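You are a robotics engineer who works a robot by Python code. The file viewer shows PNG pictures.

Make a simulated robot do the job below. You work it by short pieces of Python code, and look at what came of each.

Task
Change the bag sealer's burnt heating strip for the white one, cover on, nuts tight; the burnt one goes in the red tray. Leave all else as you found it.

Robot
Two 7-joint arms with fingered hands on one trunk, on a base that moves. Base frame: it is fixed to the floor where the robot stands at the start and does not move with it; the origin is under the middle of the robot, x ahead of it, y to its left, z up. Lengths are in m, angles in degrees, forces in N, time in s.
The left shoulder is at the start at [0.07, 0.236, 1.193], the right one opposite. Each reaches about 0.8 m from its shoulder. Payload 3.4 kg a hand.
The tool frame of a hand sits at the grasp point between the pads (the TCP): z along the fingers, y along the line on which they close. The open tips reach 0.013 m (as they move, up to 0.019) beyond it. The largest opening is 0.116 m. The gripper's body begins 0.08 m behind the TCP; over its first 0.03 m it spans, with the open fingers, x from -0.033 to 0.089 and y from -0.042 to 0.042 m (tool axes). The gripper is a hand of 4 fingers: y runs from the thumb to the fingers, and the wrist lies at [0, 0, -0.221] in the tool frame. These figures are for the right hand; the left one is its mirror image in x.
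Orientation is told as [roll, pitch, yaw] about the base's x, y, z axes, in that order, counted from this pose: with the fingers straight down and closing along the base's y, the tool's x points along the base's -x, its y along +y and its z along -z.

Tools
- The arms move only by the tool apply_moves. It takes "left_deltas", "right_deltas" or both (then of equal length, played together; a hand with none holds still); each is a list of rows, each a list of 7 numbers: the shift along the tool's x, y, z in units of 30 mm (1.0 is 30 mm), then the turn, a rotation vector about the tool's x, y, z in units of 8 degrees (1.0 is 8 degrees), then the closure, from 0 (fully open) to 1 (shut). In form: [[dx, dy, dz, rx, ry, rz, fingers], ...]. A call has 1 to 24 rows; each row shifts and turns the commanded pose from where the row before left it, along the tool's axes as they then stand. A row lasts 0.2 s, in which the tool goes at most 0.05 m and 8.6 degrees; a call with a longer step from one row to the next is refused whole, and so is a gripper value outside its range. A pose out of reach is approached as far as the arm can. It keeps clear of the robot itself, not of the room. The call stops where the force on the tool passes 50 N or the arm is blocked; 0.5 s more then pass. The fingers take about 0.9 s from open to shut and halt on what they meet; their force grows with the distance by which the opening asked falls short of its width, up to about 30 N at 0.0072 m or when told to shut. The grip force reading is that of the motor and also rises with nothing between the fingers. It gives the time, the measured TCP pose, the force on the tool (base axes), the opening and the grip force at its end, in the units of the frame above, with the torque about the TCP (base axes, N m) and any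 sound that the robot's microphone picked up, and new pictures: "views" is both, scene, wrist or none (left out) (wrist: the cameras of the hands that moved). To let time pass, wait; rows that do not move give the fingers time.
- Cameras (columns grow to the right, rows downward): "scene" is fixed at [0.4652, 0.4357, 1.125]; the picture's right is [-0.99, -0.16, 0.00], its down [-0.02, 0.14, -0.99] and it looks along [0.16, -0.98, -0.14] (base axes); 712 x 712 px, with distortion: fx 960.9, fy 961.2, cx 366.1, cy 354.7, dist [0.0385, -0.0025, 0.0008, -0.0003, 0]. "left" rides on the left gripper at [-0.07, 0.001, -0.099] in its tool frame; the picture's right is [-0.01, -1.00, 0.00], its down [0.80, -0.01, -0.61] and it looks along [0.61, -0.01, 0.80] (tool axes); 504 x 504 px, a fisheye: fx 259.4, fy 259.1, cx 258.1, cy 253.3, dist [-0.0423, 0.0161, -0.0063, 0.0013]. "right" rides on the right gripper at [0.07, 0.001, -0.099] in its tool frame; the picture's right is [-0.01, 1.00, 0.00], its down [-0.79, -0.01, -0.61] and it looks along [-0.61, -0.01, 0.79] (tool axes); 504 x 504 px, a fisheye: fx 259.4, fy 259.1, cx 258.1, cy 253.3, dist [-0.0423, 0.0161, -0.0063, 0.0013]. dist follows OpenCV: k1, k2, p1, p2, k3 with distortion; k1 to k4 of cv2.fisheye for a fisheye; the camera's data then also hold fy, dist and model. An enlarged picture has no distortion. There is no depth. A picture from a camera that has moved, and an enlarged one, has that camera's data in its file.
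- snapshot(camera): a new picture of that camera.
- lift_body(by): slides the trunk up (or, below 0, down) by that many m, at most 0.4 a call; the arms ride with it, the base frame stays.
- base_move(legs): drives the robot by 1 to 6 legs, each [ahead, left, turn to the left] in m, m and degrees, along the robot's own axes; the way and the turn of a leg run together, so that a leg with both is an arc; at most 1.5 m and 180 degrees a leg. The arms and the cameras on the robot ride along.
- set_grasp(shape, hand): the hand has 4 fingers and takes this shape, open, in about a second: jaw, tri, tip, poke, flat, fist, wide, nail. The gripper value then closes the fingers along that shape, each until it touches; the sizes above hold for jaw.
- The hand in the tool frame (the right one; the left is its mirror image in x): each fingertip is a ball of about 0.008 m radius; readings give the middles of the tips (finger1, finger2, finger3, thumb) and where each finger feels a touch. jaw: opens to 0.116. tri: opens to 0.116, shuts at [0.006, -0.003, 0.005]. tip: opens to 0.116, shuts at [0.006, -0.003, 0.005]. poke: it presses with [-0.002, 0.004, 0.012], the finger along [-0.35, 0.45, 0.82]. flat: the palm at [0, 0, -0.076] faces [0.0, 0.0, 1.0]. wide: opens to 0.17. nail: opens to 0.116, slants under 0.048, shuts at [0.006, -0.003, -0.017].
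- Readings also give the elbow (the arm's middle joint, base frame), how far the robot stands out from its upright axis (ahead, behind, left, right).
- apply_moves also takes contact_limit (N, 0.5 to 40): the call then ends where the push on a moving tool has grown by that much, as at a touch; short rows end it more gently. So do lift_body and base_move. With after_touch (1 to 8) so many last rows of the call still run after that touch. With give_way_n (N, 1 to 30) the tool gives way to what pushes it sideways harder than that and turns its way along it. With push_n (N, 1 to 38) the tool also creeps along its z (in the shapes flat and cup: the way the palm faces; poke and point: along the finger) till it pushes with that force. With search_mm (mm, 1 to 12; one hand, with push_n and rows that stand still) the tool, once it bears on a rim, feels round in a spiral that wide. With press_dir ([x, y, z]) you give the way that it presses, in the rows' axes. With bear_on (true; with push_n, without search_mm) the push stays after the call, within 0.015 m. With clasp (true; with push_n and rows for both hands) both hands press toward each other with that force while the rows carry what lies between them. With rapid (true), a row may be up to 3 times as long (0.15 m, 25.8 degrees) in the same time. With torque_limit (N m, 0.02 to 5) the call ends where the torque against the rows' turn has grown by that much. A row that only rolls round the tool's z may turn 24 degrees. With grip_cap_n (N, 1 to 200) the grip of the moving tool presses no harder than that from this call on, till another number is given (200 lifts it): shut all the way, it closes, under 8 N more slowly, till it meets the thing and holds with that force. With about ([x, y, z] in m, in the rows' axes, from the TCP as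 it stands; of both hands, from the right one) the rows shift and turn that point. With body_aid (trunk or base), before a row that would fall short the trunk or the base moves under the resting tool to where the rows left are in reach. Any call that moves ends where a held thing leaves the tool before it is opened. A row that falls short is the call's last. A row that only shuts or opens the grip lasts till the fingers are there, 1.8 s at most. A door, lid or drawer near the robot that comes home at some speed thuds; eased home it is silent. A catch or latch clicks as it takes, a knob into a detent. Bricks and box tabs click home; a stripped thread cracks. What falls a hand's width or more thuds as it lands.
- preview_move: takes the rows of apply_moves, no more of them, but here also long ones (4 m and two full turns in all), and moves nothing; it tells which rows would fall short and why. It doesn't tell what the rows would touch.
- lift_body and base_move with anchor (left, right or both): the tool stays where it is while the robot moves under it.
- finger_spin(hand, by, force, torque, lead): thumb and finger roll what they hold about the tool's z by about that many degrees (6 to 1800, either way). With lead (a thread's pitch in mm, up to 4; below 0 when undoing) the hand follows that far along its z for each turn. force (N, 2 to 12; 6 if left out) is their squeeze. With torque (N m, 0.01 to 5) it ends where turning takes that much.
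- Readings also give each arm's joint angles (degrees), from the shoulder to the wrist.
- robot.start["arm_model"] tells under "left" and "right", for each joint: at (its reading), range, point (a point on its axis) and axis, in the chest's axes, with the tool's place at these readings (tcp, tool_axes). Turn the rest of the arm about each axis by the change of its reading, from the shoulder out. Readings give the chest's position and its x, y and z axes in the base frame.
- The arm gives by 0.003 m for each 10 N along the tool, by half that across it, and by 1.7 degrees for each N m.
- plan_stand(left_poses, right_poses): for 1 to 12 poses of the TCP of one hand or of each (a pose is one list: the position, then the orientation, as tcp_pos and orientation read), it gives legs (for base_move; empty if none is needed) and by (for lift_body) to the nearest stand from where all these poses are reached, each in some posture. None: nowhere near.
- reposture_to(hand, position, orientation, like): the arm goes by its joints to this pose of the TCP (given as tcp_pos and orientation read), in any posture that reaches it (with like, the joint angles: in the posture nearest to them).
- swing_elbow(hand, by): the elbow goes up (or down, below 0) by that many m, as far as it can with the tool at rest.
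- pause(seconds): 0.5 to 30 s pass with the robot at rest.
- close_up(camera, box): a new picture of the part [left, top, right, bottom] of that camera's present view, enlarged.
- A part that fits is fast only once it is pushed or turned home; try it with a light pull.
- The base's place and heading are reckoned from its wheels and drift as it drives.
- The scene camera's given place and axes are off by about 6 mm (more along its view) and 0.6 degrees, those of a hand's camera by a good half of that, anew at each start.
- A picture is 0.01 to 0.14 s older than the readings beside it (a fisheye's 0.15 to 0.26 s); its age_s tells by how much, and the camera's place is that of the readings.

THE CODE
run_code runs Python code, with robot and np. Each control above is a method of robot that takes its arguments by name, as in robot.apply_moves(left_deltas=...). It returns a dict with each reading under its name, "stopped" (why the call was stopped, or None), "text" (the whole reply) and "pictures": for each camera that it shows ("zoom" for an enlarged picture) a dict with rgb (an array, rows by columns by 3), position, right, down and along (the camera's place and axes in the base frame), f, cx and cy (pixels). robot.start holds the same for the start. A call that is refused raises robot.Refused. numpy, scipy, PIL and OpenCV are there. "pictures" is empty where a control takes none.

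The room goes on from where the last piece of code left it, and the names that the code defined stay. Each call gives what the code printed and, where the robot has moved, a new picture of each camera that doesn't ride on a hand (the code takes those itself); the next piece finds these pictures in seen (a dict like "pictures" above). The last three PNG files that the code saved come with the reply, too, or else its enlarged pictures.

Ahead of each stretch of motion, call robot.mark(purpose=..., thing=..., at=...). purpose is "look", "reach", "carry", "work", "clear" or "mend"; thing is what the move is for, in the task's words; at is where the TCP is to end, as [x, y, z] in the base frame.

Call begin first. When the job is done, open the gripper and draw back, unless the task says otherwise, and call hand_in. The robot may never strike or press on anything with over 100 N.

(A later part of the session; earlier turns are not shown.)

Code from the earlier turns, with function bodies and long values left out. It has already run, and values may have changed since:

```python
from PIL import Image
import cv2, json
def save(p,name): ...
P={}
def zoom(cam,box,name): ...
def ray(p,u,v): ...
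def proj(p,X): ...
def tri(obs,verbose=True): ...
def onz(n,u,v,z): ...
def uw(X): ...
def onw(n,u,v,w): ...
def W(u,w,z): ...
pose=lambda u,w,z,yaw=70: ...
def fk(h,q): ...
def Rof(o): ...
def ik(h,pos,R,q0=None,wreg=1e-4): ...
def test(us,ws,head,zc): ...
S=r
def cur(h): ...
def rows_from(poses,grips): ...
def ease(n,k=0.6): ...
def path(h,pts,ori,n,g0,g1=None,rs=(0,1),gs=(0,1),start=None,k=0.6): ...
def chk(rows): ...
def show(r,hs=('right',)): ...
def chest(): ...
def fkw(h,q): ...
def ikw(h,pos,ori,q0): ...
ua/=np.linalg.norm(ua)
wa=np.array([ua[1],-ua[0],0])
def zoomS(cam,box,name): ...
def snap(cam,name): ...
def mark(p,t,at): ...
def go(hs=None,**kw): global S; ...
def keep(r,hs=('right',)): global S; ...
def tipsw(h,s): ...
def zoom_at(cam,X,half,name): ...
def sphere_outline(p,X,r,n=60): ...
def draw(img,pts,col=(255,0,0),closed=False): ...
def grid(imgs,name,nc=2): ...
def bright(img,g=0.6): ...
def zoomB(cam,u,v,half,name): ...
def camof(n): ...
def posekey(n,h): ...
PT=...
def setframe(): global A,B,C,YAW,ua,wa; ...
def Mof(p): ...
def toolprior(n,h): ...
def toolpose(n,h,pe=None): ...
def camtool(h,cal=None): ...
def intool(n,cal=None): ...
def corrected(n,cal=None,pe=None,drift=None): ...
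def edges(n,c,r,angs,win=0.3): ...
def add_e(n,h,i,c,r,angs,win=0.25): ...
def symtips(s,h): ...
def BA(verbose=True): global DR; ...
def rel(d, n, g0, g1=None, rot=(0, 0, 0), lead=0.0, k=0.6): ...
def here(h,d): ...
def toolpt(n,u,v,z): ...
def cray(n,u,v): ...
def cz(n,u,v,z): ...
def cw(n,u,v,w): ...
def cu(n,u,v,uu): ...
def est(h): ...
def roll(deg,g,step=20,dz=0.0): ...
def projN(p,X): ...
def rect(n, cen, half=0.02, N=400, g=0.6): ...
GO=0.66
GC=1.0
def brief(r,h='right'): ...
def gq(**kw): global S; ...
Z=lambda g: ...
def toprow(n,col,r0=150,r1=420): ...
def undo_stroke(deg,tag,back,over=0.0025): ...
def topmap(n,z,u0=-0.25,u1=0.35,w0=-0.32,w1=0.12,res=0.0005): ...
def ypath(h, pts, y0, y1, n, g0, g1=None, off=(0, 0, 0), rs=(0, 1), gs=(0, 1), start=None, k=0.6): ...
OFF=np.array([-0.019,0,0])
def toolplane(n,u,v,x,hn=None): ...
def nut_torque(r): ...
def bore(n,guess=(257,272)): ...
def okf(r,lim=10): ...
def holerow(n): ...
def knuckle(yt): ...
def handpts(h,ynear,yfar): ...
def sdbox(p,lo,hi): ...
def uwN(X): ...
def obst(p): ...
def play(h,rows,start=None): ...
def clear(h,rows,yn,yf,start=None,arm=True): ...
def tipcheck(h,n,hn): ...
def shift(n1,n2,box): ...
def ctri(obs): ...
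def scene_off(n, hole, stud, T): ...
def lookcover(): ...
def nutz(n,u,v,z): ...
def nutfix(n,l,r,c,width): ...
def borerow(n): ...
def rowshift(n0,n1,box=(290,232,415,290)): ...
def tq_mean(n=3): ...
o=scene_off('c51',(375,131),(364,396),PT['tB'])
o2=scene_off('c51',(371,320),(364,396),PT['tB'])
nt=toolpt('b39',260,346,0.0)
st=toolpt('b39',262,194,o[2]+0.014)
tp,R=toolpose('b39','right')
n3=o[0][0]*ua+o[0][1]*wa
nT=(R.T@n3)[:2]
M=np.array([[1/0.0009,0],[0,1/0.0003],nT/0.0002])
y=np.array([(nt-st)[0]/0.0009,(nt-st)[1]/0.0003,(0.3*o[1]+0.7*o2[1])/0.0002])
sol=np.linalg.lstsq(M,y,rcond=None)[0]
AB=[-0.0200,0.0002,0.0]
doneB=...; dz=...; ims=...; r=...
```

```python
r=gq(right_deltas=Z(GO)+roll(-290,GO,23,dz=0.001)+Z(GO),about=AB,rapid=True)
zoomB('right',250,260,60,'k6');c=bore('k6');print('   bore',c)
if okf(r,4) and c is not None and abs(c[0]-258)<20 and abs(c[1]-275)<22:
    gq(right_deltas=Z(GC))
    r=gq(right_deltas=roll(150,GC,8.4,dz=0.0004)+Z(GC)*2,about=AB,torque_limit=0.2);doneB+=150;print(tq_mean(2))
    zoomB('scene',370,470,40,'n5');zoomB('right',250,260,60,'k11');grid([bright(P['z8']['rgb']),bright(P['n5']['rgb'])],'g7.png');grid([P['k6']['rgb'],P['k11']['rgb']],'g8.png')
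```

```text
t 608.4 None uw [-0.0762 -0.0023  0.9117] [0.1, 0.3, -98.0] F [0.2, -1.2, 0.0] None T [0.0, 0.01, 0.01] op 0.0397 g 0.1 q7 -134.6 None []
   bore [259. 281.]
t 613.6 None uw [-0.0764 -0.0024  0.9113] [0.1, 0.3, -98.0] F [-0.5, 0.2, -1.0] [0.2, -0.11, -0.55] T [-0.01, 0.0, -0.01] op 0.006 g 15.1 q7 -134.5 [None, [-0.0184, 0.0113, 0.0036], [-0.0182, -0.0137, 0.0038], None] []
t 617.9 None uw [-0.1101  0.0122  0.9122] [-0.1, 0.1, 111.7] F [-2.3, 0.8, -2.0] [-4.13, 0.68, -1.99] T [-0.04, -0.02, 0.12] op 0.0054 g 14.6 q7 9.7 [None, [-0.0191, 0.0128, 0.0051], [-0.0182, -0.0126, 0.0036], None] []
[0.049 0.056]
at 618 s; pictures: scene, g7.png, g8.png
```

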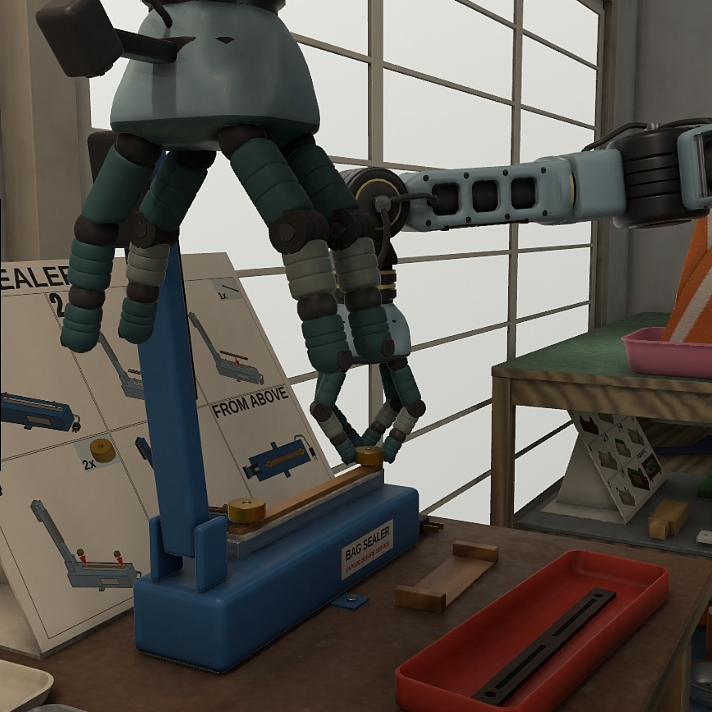

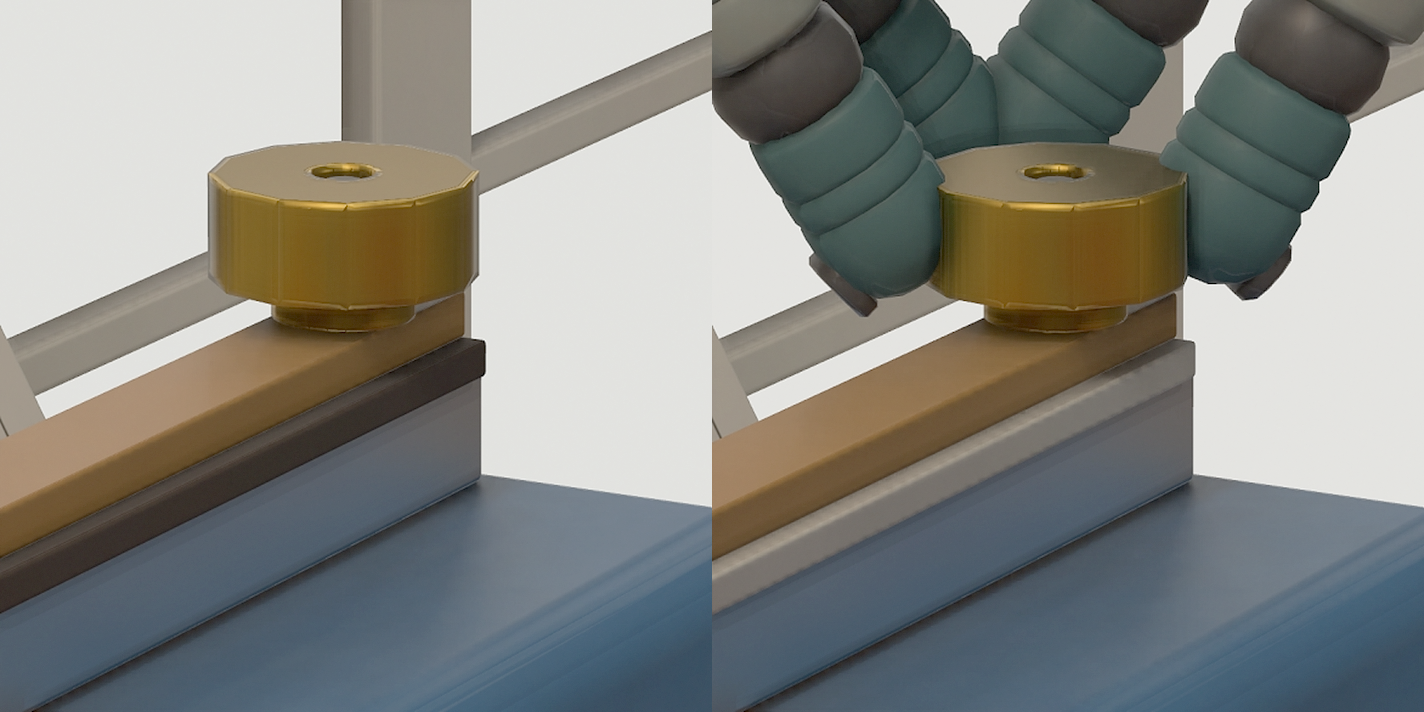

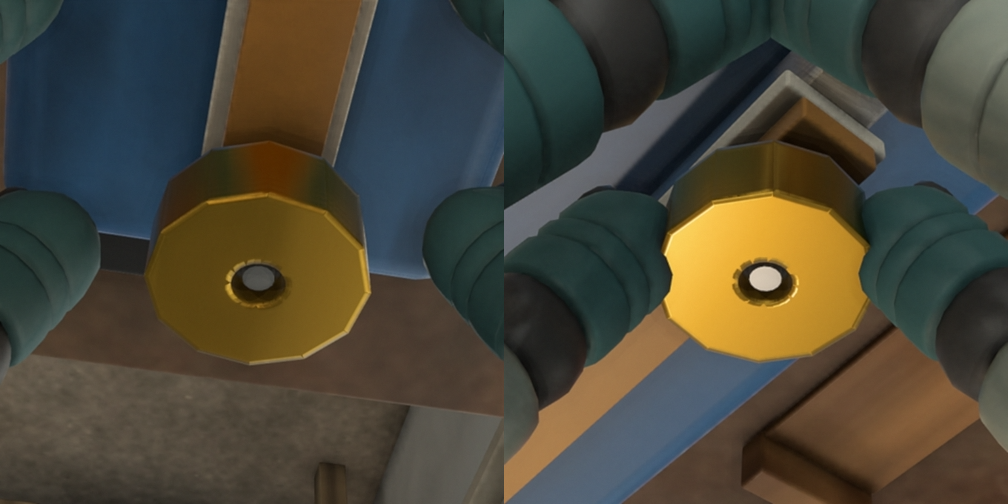

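```python
import inspect
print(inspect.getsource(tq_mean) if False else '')
print({k:S[k] for k in S if k not in ('pictures','text')})
mark('work','far nut',W(-0.110,0.012,0.912))
r=gq(right_deltas=roll(16,GC,2.7)+Z(GC)*2,about=AB,torque_limit=0.12); print(r['stopped']); print(tq_mean(3))
```

```text
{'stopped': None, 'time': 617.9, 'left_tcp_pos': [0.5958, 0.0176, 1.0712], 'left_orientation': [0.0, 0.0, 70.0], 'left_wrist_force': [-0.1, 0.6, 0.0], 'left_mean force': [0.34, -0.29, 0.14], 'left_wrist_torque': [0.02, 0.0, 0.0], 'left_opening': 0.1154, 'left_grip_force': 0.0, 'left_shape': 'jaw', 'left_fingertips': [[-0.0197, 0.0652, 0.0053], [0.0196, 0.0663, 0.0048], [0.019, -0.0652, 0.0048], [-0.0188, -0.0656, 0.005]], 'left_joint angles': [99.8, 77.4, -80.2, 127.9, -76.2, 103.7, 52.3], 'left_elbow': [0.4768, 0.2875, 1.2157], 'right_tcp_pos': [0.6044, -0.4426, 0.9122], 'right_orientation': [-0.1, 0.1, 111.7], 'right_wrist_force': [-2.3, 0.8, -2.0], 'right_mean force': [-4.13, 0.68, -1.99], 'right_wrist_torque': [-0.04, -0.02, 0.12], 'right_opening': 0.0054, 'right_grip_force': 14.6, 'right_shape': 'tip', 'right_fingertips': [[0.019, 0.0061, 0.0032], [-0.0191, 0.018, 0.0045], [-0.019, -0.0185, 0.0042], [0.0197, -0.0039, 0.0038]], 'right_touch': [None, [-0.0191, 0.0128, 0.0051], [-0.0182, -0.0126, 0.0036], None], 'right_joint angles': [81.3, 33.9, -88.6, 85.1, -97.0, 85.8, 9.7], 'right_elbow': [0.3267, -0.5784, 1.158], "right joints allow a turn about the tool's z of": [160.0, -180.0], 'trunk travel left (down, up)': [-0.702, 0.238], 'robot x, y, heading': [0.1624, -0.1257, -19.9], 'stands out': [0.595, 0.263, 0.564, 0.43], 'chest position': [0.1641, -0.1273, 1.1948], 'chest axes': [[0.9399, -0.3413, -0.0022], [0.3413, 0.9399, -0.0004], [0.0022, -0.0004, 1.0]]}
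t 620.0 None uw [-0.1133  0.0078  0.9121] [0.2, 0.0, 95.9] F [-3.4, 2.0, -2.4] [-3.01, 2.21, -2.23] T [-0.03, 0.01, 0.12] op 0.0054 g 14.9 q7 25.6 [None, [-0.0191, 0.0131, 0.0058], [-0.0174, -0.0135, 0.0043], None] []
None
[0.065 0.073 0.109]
at 621 s; pictures: scene
```

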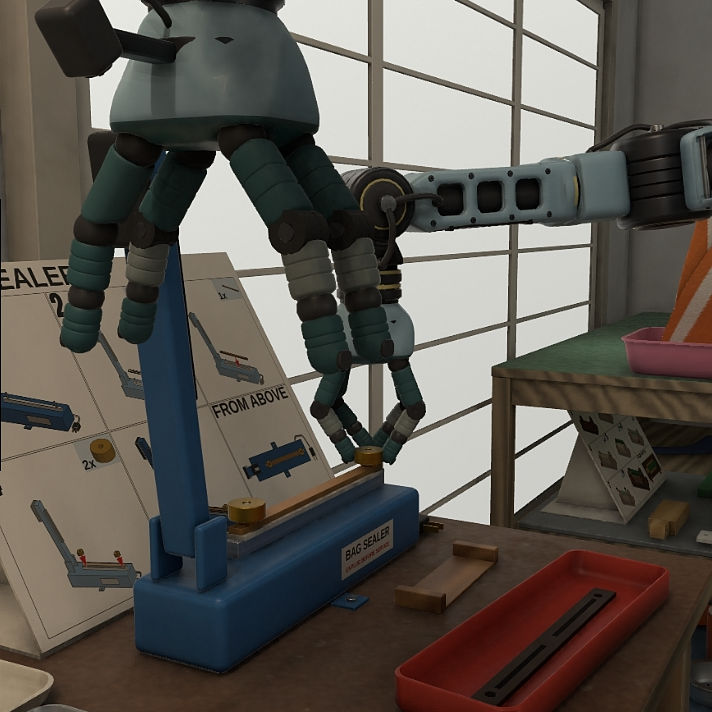

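```python
r=gq(right_deltas=roll(14,GC,2.4)+Z(GC)*2,about=AB,torque_limit=0.12); print(r['stopped']); print(tq_mean(3))
```

```text
t 622.7 None uw [-0.1143  0.0042  0.9107] [0.1, 0.1, 82.2] F [-1.4, 1.2, -1.1] [-1.81, 1.91, -1.3] T [0.0, 0.01, 0.1] op 0.0054 g 14.5 q7 40.0 [None, [-0.0193, 0.0132, 0.0051], [-0.0177, -0.0137, 0.0039], None] []
None
[0.059 0.11  0.09 ]
at 624 s; pictures: scene
```

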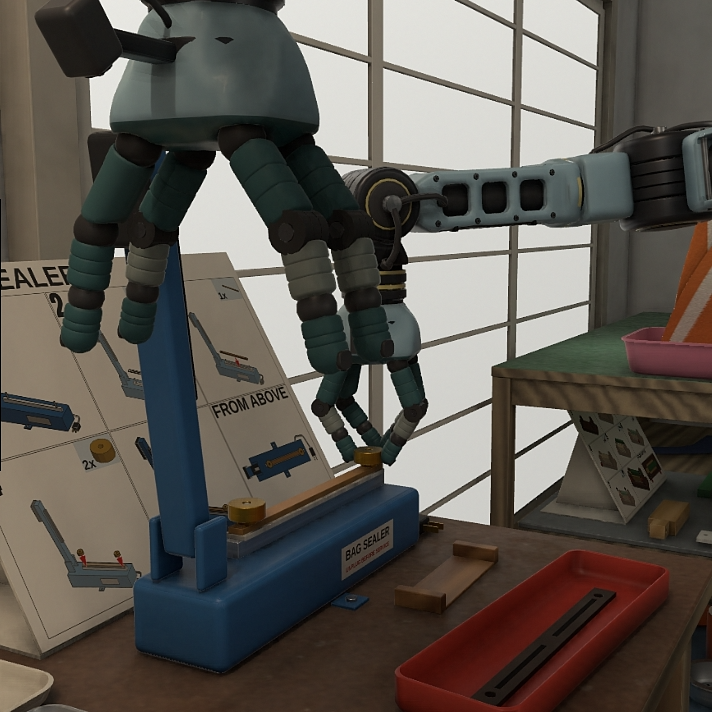

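```python
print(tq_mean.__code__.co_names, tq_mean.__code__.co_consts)
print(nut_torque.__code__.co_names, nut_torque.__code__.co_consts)
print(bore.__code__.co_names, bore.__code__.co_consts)
x=tq_mean(5); print(x, np.mean(x))
p=robot.snapshot(camera='right')
from PIL import Image
Image.fromarray(p['pictures']['right']['rgb']).resize((1008,1008)).save('r.png')
zoomB('scene',370,470,40,'fb1')
grid([P['z8']['rgb'],P['fb1']['rgb']],'g.png',2)
```

```text
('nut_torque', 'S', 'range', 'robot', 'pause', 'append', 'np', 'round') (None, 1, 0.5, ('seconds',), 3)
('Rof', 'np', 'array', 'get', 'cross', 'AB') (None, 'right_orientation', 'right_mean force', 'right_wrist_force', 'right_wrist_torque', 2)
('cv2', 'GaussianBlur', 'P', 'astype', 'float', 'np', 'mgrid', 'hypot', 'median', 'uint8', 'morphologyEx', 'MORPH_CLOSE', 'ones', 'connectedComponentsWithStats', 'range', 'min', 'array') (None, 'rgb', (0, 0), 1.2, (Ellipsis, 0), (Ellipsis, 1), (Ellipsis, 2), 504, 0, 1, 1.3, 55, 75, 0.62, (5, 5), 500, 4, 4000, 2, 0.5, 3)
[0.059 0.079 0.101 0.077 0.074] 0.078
at 626 s; pictures: scene, r.png, g.png
```

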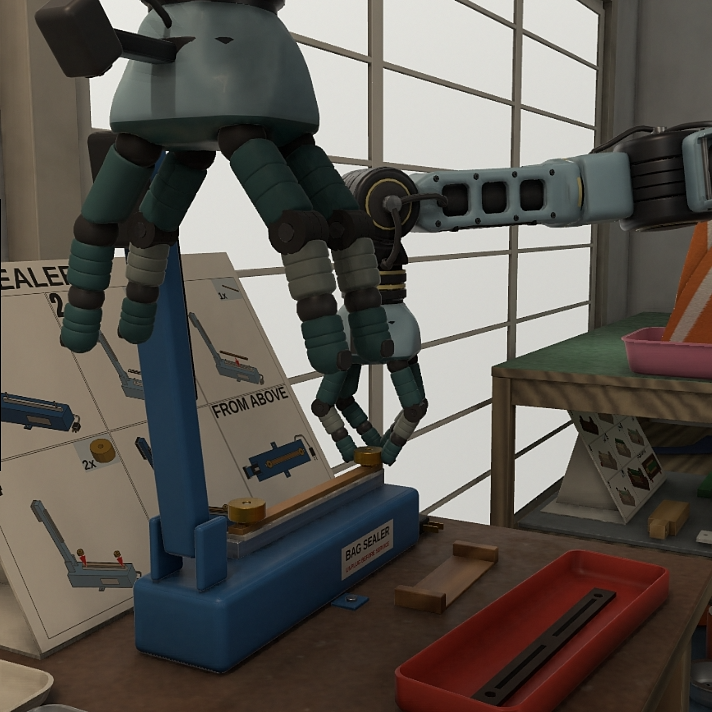

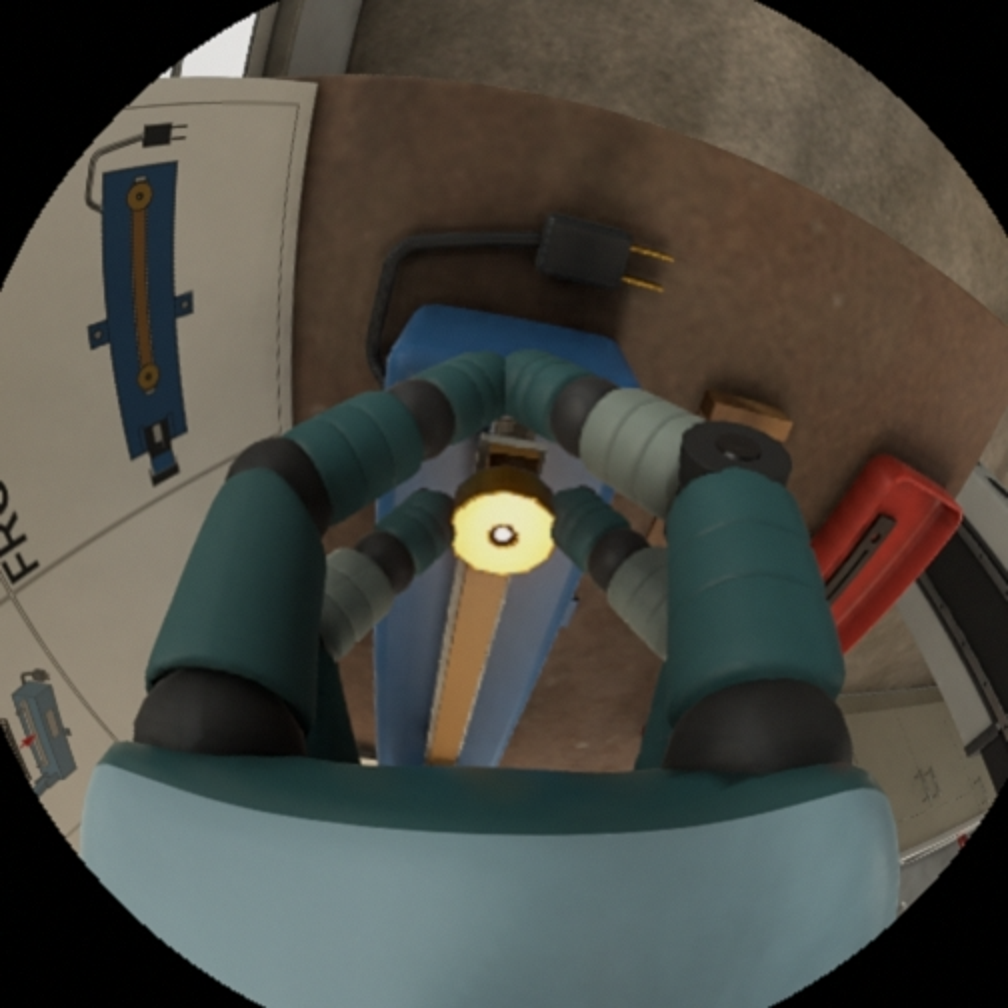

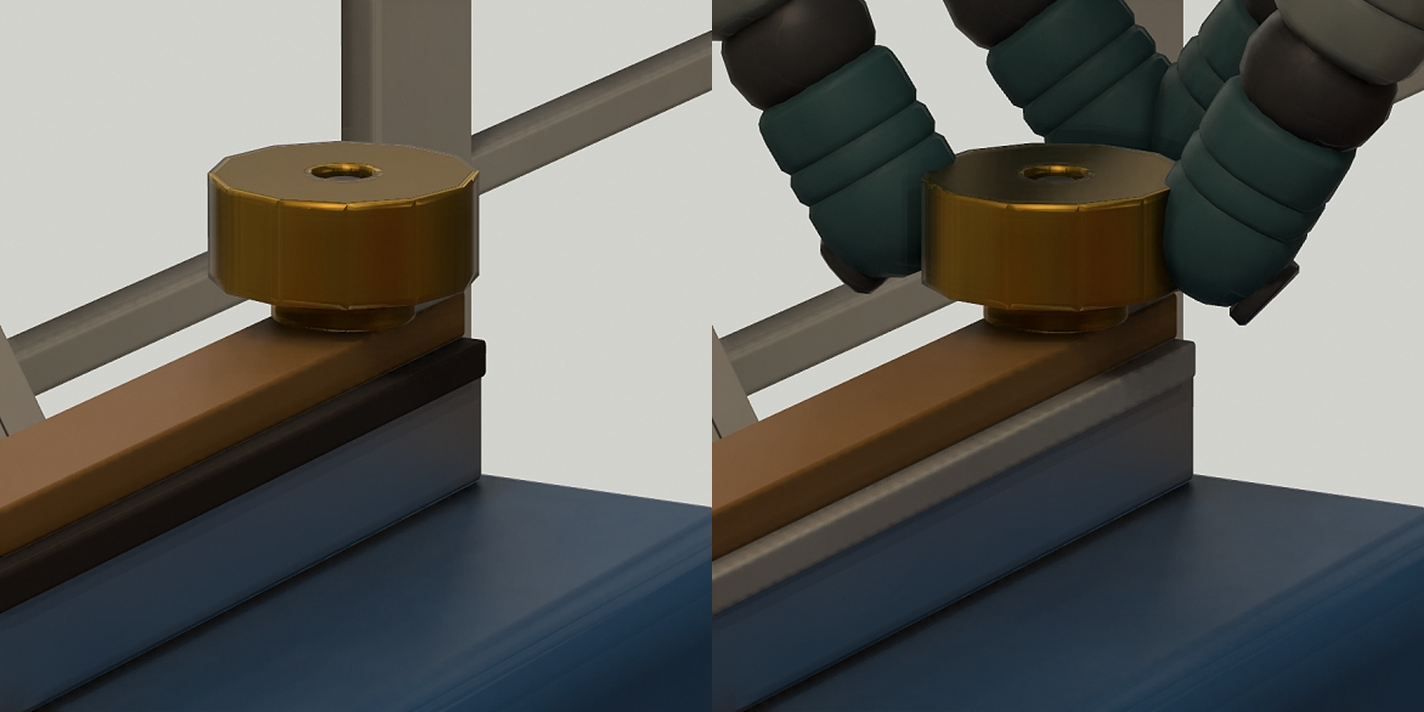

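```python
r=gq(right_deltas=roll(14,GC,2.4)+Z(GC)*2,about=AB,torque_limit=0.12); print(r['stopped']); x=tq_mean(4); print(x,np.mean(x))
zoomB('scene',370,470,40,'fb2')
p=robot.snapshot(camera='right')
Image.fromarray(p['pictures']['right']['rgb']).resize((1008,1008)).save('r.png')
grid([P['fb1']['rgb'],P['fb2']['rgb']],'g.png',2)
```

```text
t 627.8 None uw [-0.1148 -0.0007  0.9109] [0.1, 0.4, 68.6] F [-3.2, 2.1, -3.2] [-3.18, 2.05, -2.81] T [-0.02, 0.06, 0.18] op 0.0054 g 14.6 q7 54.6 [None, [-0.0202, 0.0132, 0.0056], [-0.0178, -0.0133, 0.0043], None] []
None
[0.106 0.137 0.11  0.138] 0.12275
at 629 s; pictures: scene, r.png, g.png
```

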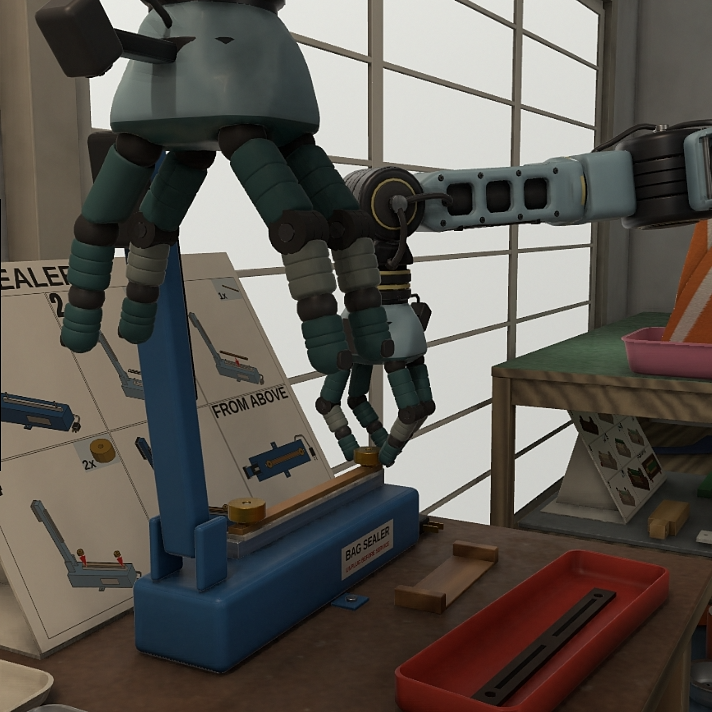

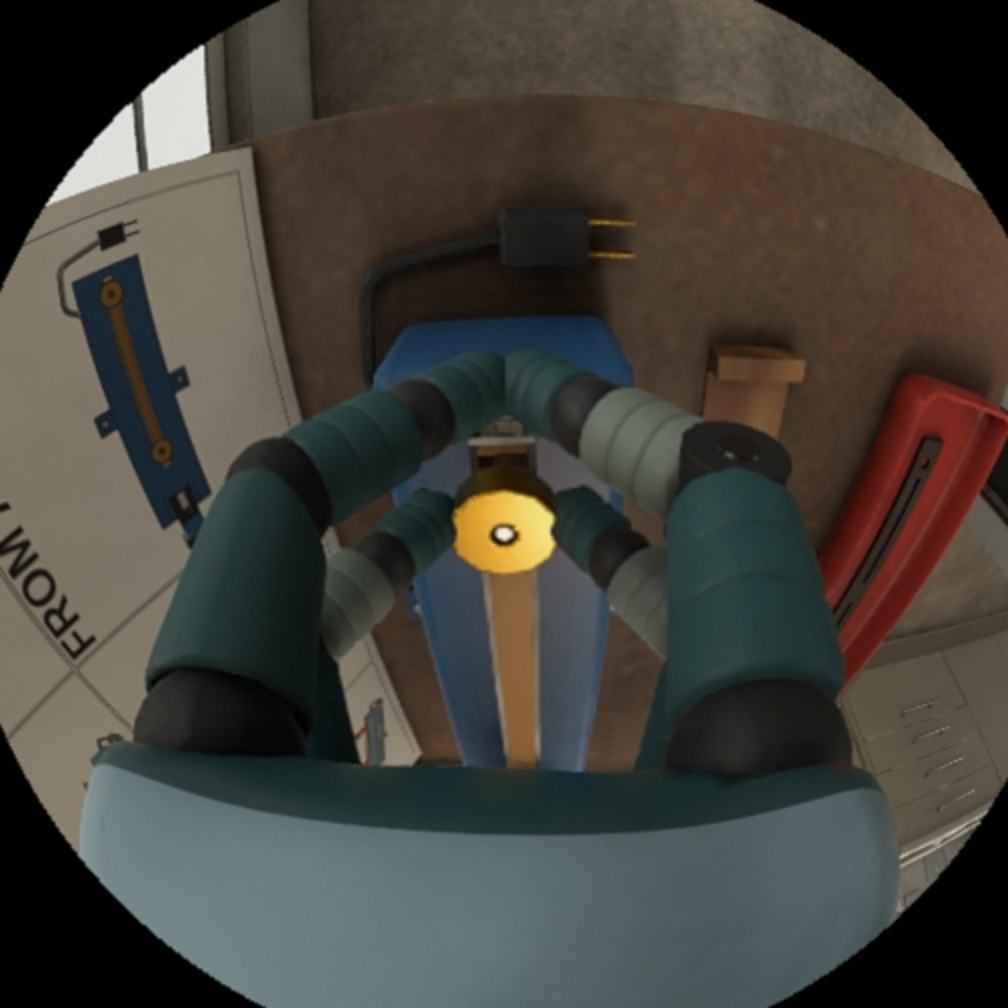

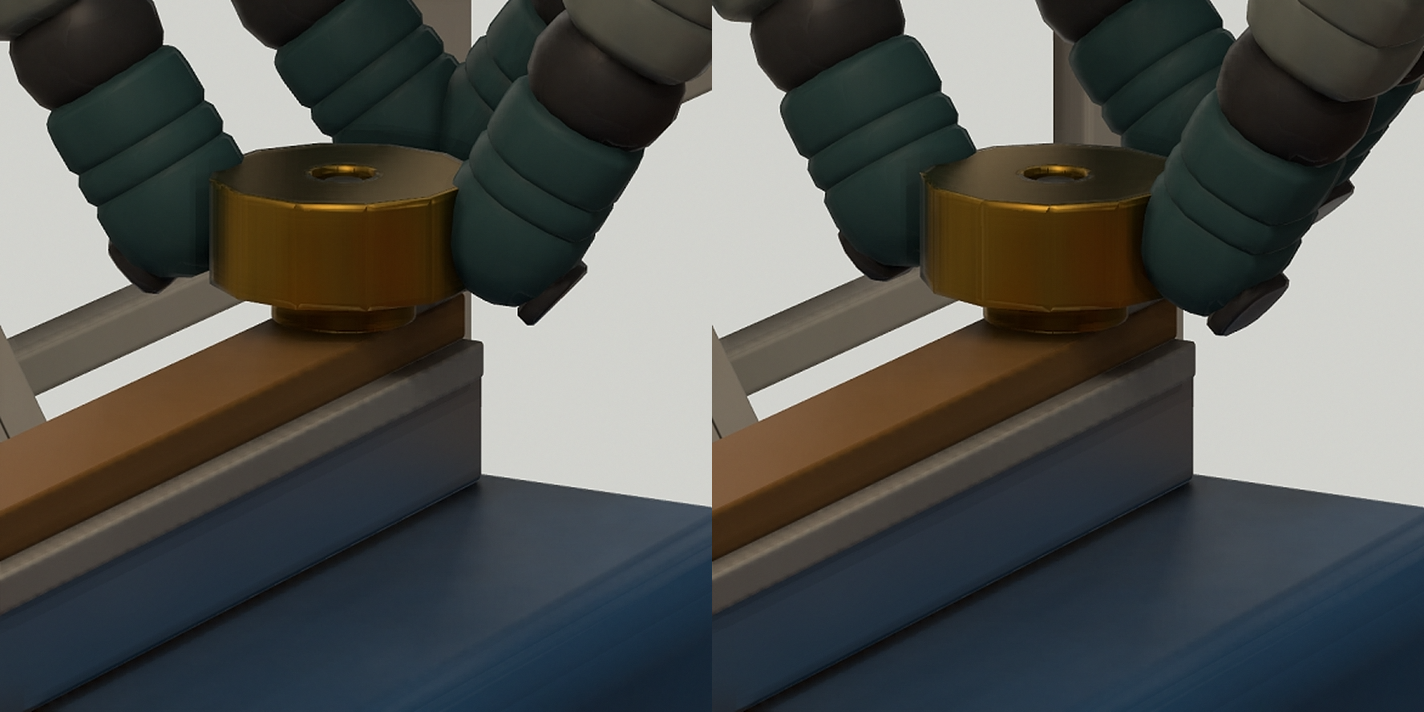

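```python
r=gq(right_deltas=roll(10,GC,2.0)+Z(GC)*2,about=AB,torque_limit=0.12); print(r['stopped']); x=tq_mean(4); print(x,np.mean(x))
zoomB('scene',370,470,40,'fb3')
grid([P['fb2']['rgb'],P['fb3']['rgb']],'g.png',2)
```

```text
t 630.8 None uw [-0.1136 -0.0046  0.9115] [0.1, 0.3, 58.6] F [-2.3, 2.1, -2.6] [-2.12, 2.34, -2.65] T [-0.04, 0.05, 0.23] op 0.0054 g 15.1 q7 65.0 [None, [-0.0191, 0.014, 0.0053], [-0.018, -0.013, 0.0039], None] []
None
[0.17  0.171 0.144 0.133] 0.1545
at 632 s; pictures: scene, g.png
```

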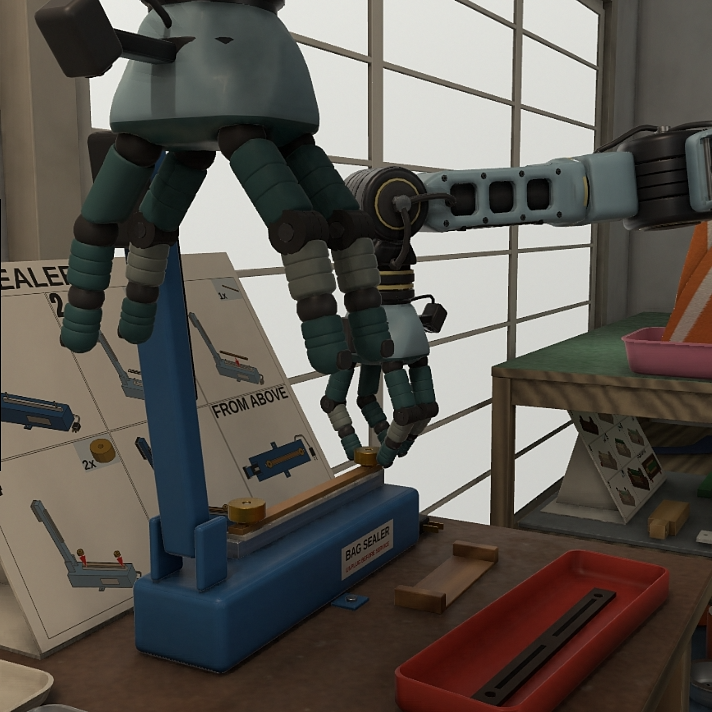

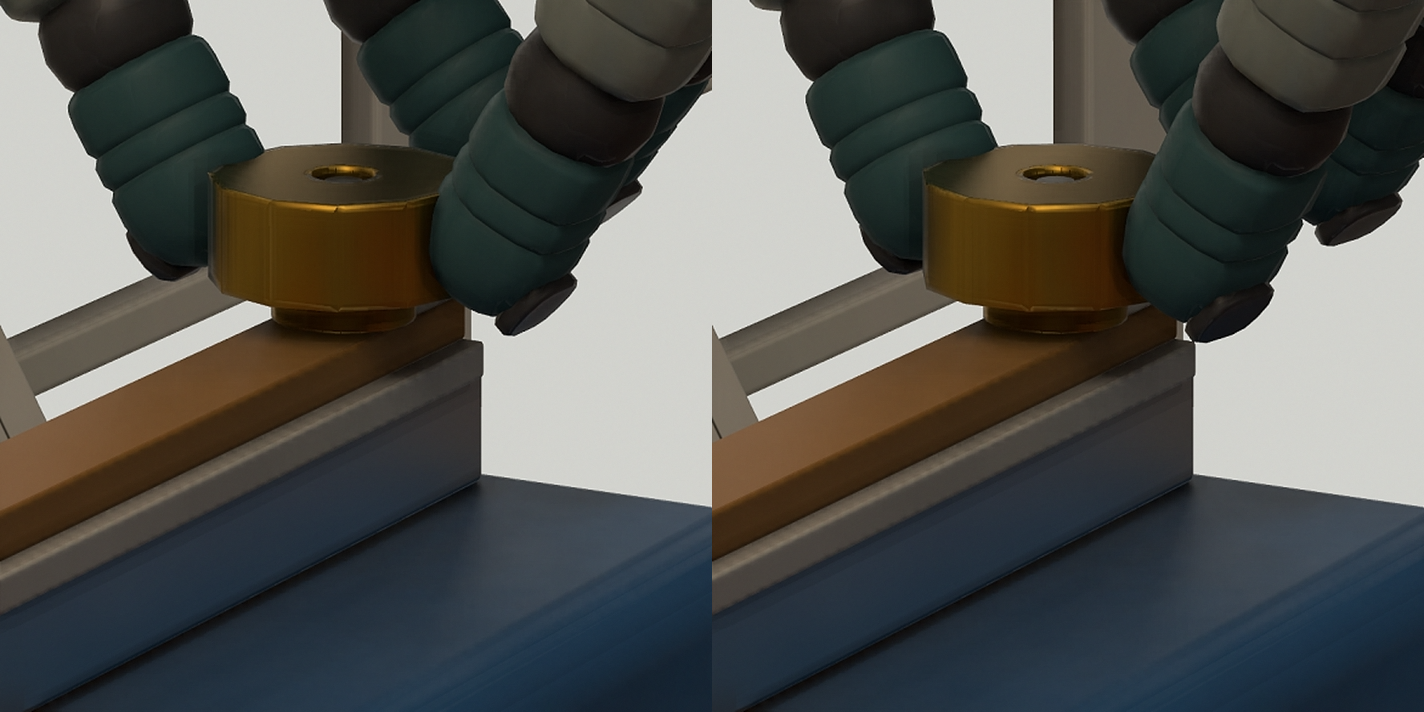

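```python
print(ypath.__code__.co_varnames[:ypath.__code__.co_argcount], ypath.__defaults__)
print(S['right_orientation'], uw(S['right_tcp_pos']))
yaw=S['right_orientation'][2]
u0=uw(S['right_tcp_pos'])
rows=ypath('right',[W(u0[0],u0[1],0.950),W(-0.17,-0.10,1.02)],yaw,yaw,11,GO,0.0,gs=(0.35,1))
print(np.round(rows,2))
print(robot.preview_move(right_deltas=rows)['text'][:600])
```

```text
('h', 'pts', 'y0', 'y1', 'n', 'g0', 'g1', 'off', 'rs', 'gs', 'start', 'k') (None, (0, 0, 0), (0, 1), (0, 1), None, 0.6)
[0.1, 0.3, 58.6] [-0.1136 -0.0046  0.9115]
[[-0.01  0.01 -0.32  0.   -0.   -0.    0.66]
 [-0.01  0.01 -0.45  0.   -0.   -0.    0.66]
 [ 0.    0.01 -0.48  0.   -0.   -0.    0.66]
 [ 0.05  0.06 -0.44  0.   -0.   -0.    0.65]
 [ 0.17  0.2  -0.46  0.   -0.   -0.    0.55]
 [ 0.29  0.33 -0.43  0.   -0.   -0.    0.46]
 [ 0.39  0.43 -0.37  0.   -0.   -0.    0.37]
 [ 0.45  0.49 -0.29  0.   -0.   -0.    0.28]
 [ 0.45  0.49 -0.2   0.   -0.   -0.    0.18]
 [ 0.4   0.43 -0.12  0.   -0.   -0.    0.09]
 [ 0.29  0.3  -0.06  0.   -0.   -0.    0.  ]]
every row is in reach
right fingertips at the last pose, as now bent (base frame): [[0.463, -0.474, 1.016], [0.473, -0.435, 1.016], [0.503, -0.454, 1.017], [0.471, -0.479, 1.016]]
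at 632 s; pictures: scene
```

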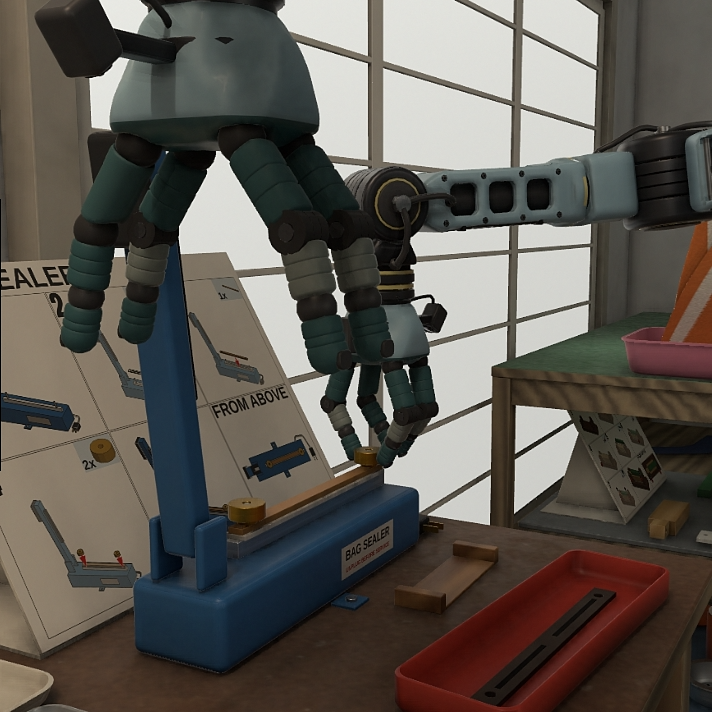

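```python
mark('clear','far nut',W(-0.17,-0.10,1.02))
r=gq(right_deltas=Z(0.85)+Z(GO)+Z(GO)+[list(map(float,x)) for x in rows]+Z(0.0))
print(r['stopped'], r['right_opening'], r['left_opening'])
zoomB('scene',370,470,40,'fb4'); zoomB('scene',250,520,40,'fa4')
grid([P['z7']['rgb'],P['fa4']['rgb'],P['z8']['rgb'],P['fb4']['rgb']],'g.png',2)
zoomS('scene',[380,400,712,712],'ft'); zoomS('scene',[130,400,450,700],'fs')
grid([P['fs']['rgb'],P['ft']['rgb']],'g2.png',2)
p=robot.snapshot(camera='right'); q=robot.snapshot(camera='left')
Image.fromarray(np.hstack([p['pictures']['right']['rgb'],q['pictures']['left']['rgb']])).resize((1800,900)).save('r.png')
```

```text
t 637.1 None uw [-0.1703 -0.1013  1.0206] [-0.2, -0.1, 58.2] F [0.4, 0.2, 0.2] None T [0.01, 0.01, 0.0] op 0.116 g 0.0 q7 72.7 None []
None 0.116 0.1154
at 637 s; pictures: scene, fs.png, g2.png, r.png
```

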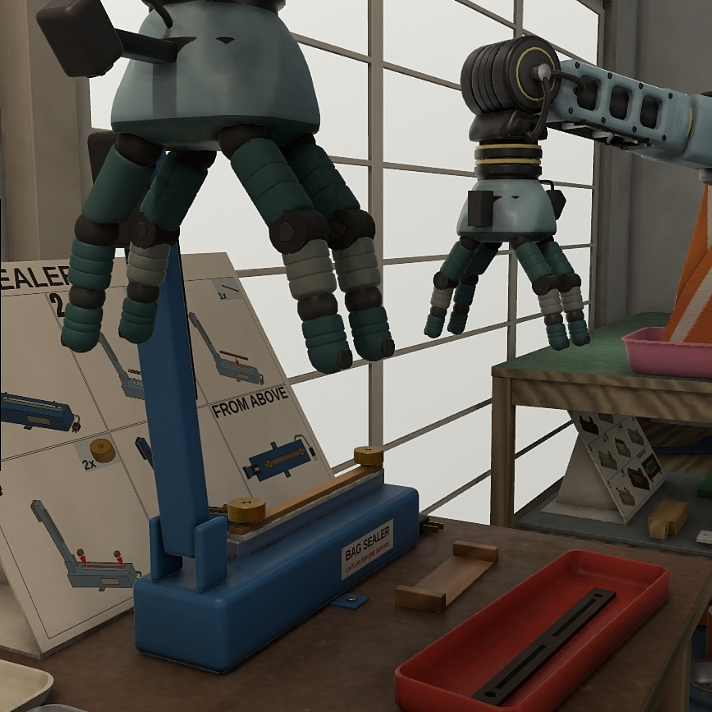

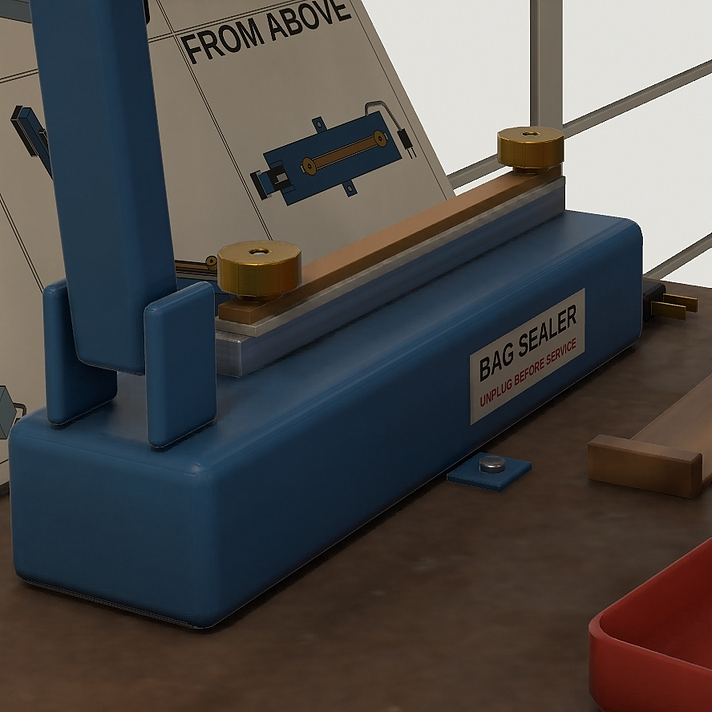

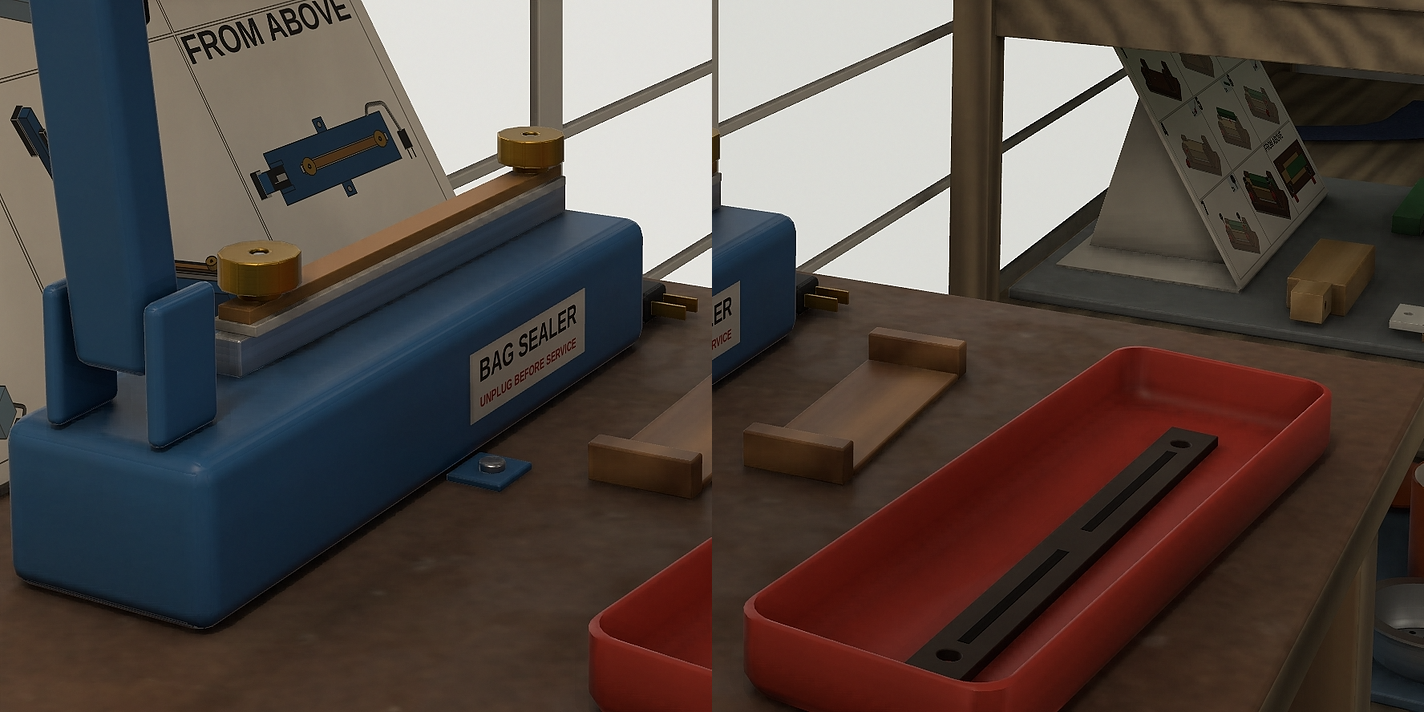

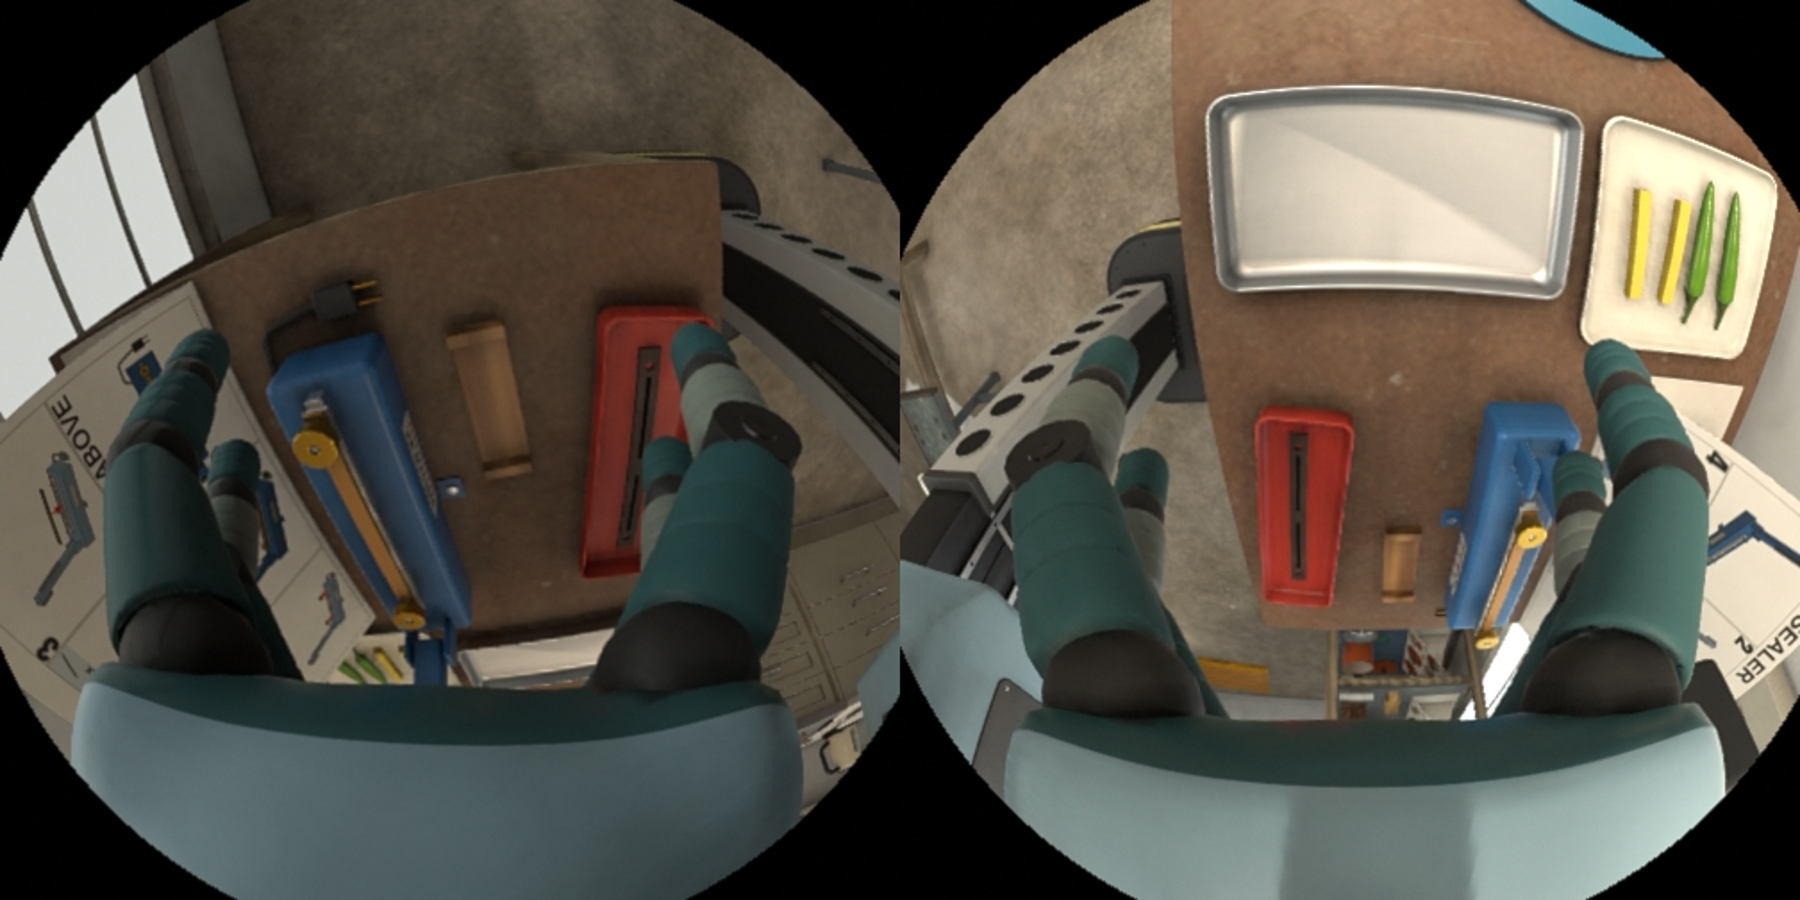

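```python
grid([P['z7']['rgb'],P['fa4']['rgb'],P['z8']['rgb'],P['fb4']['rgb']],'ga.png',2)
s=robot.snapshot(camera='scene')['pictures']['scene']['rgb']
Image.fromarray(np.hstack([robot.start['pictures']['scene']['rgb'],s])).save('cmp.png')
```

```text
at 637 s; pictures: ga.png, cmp.png
```

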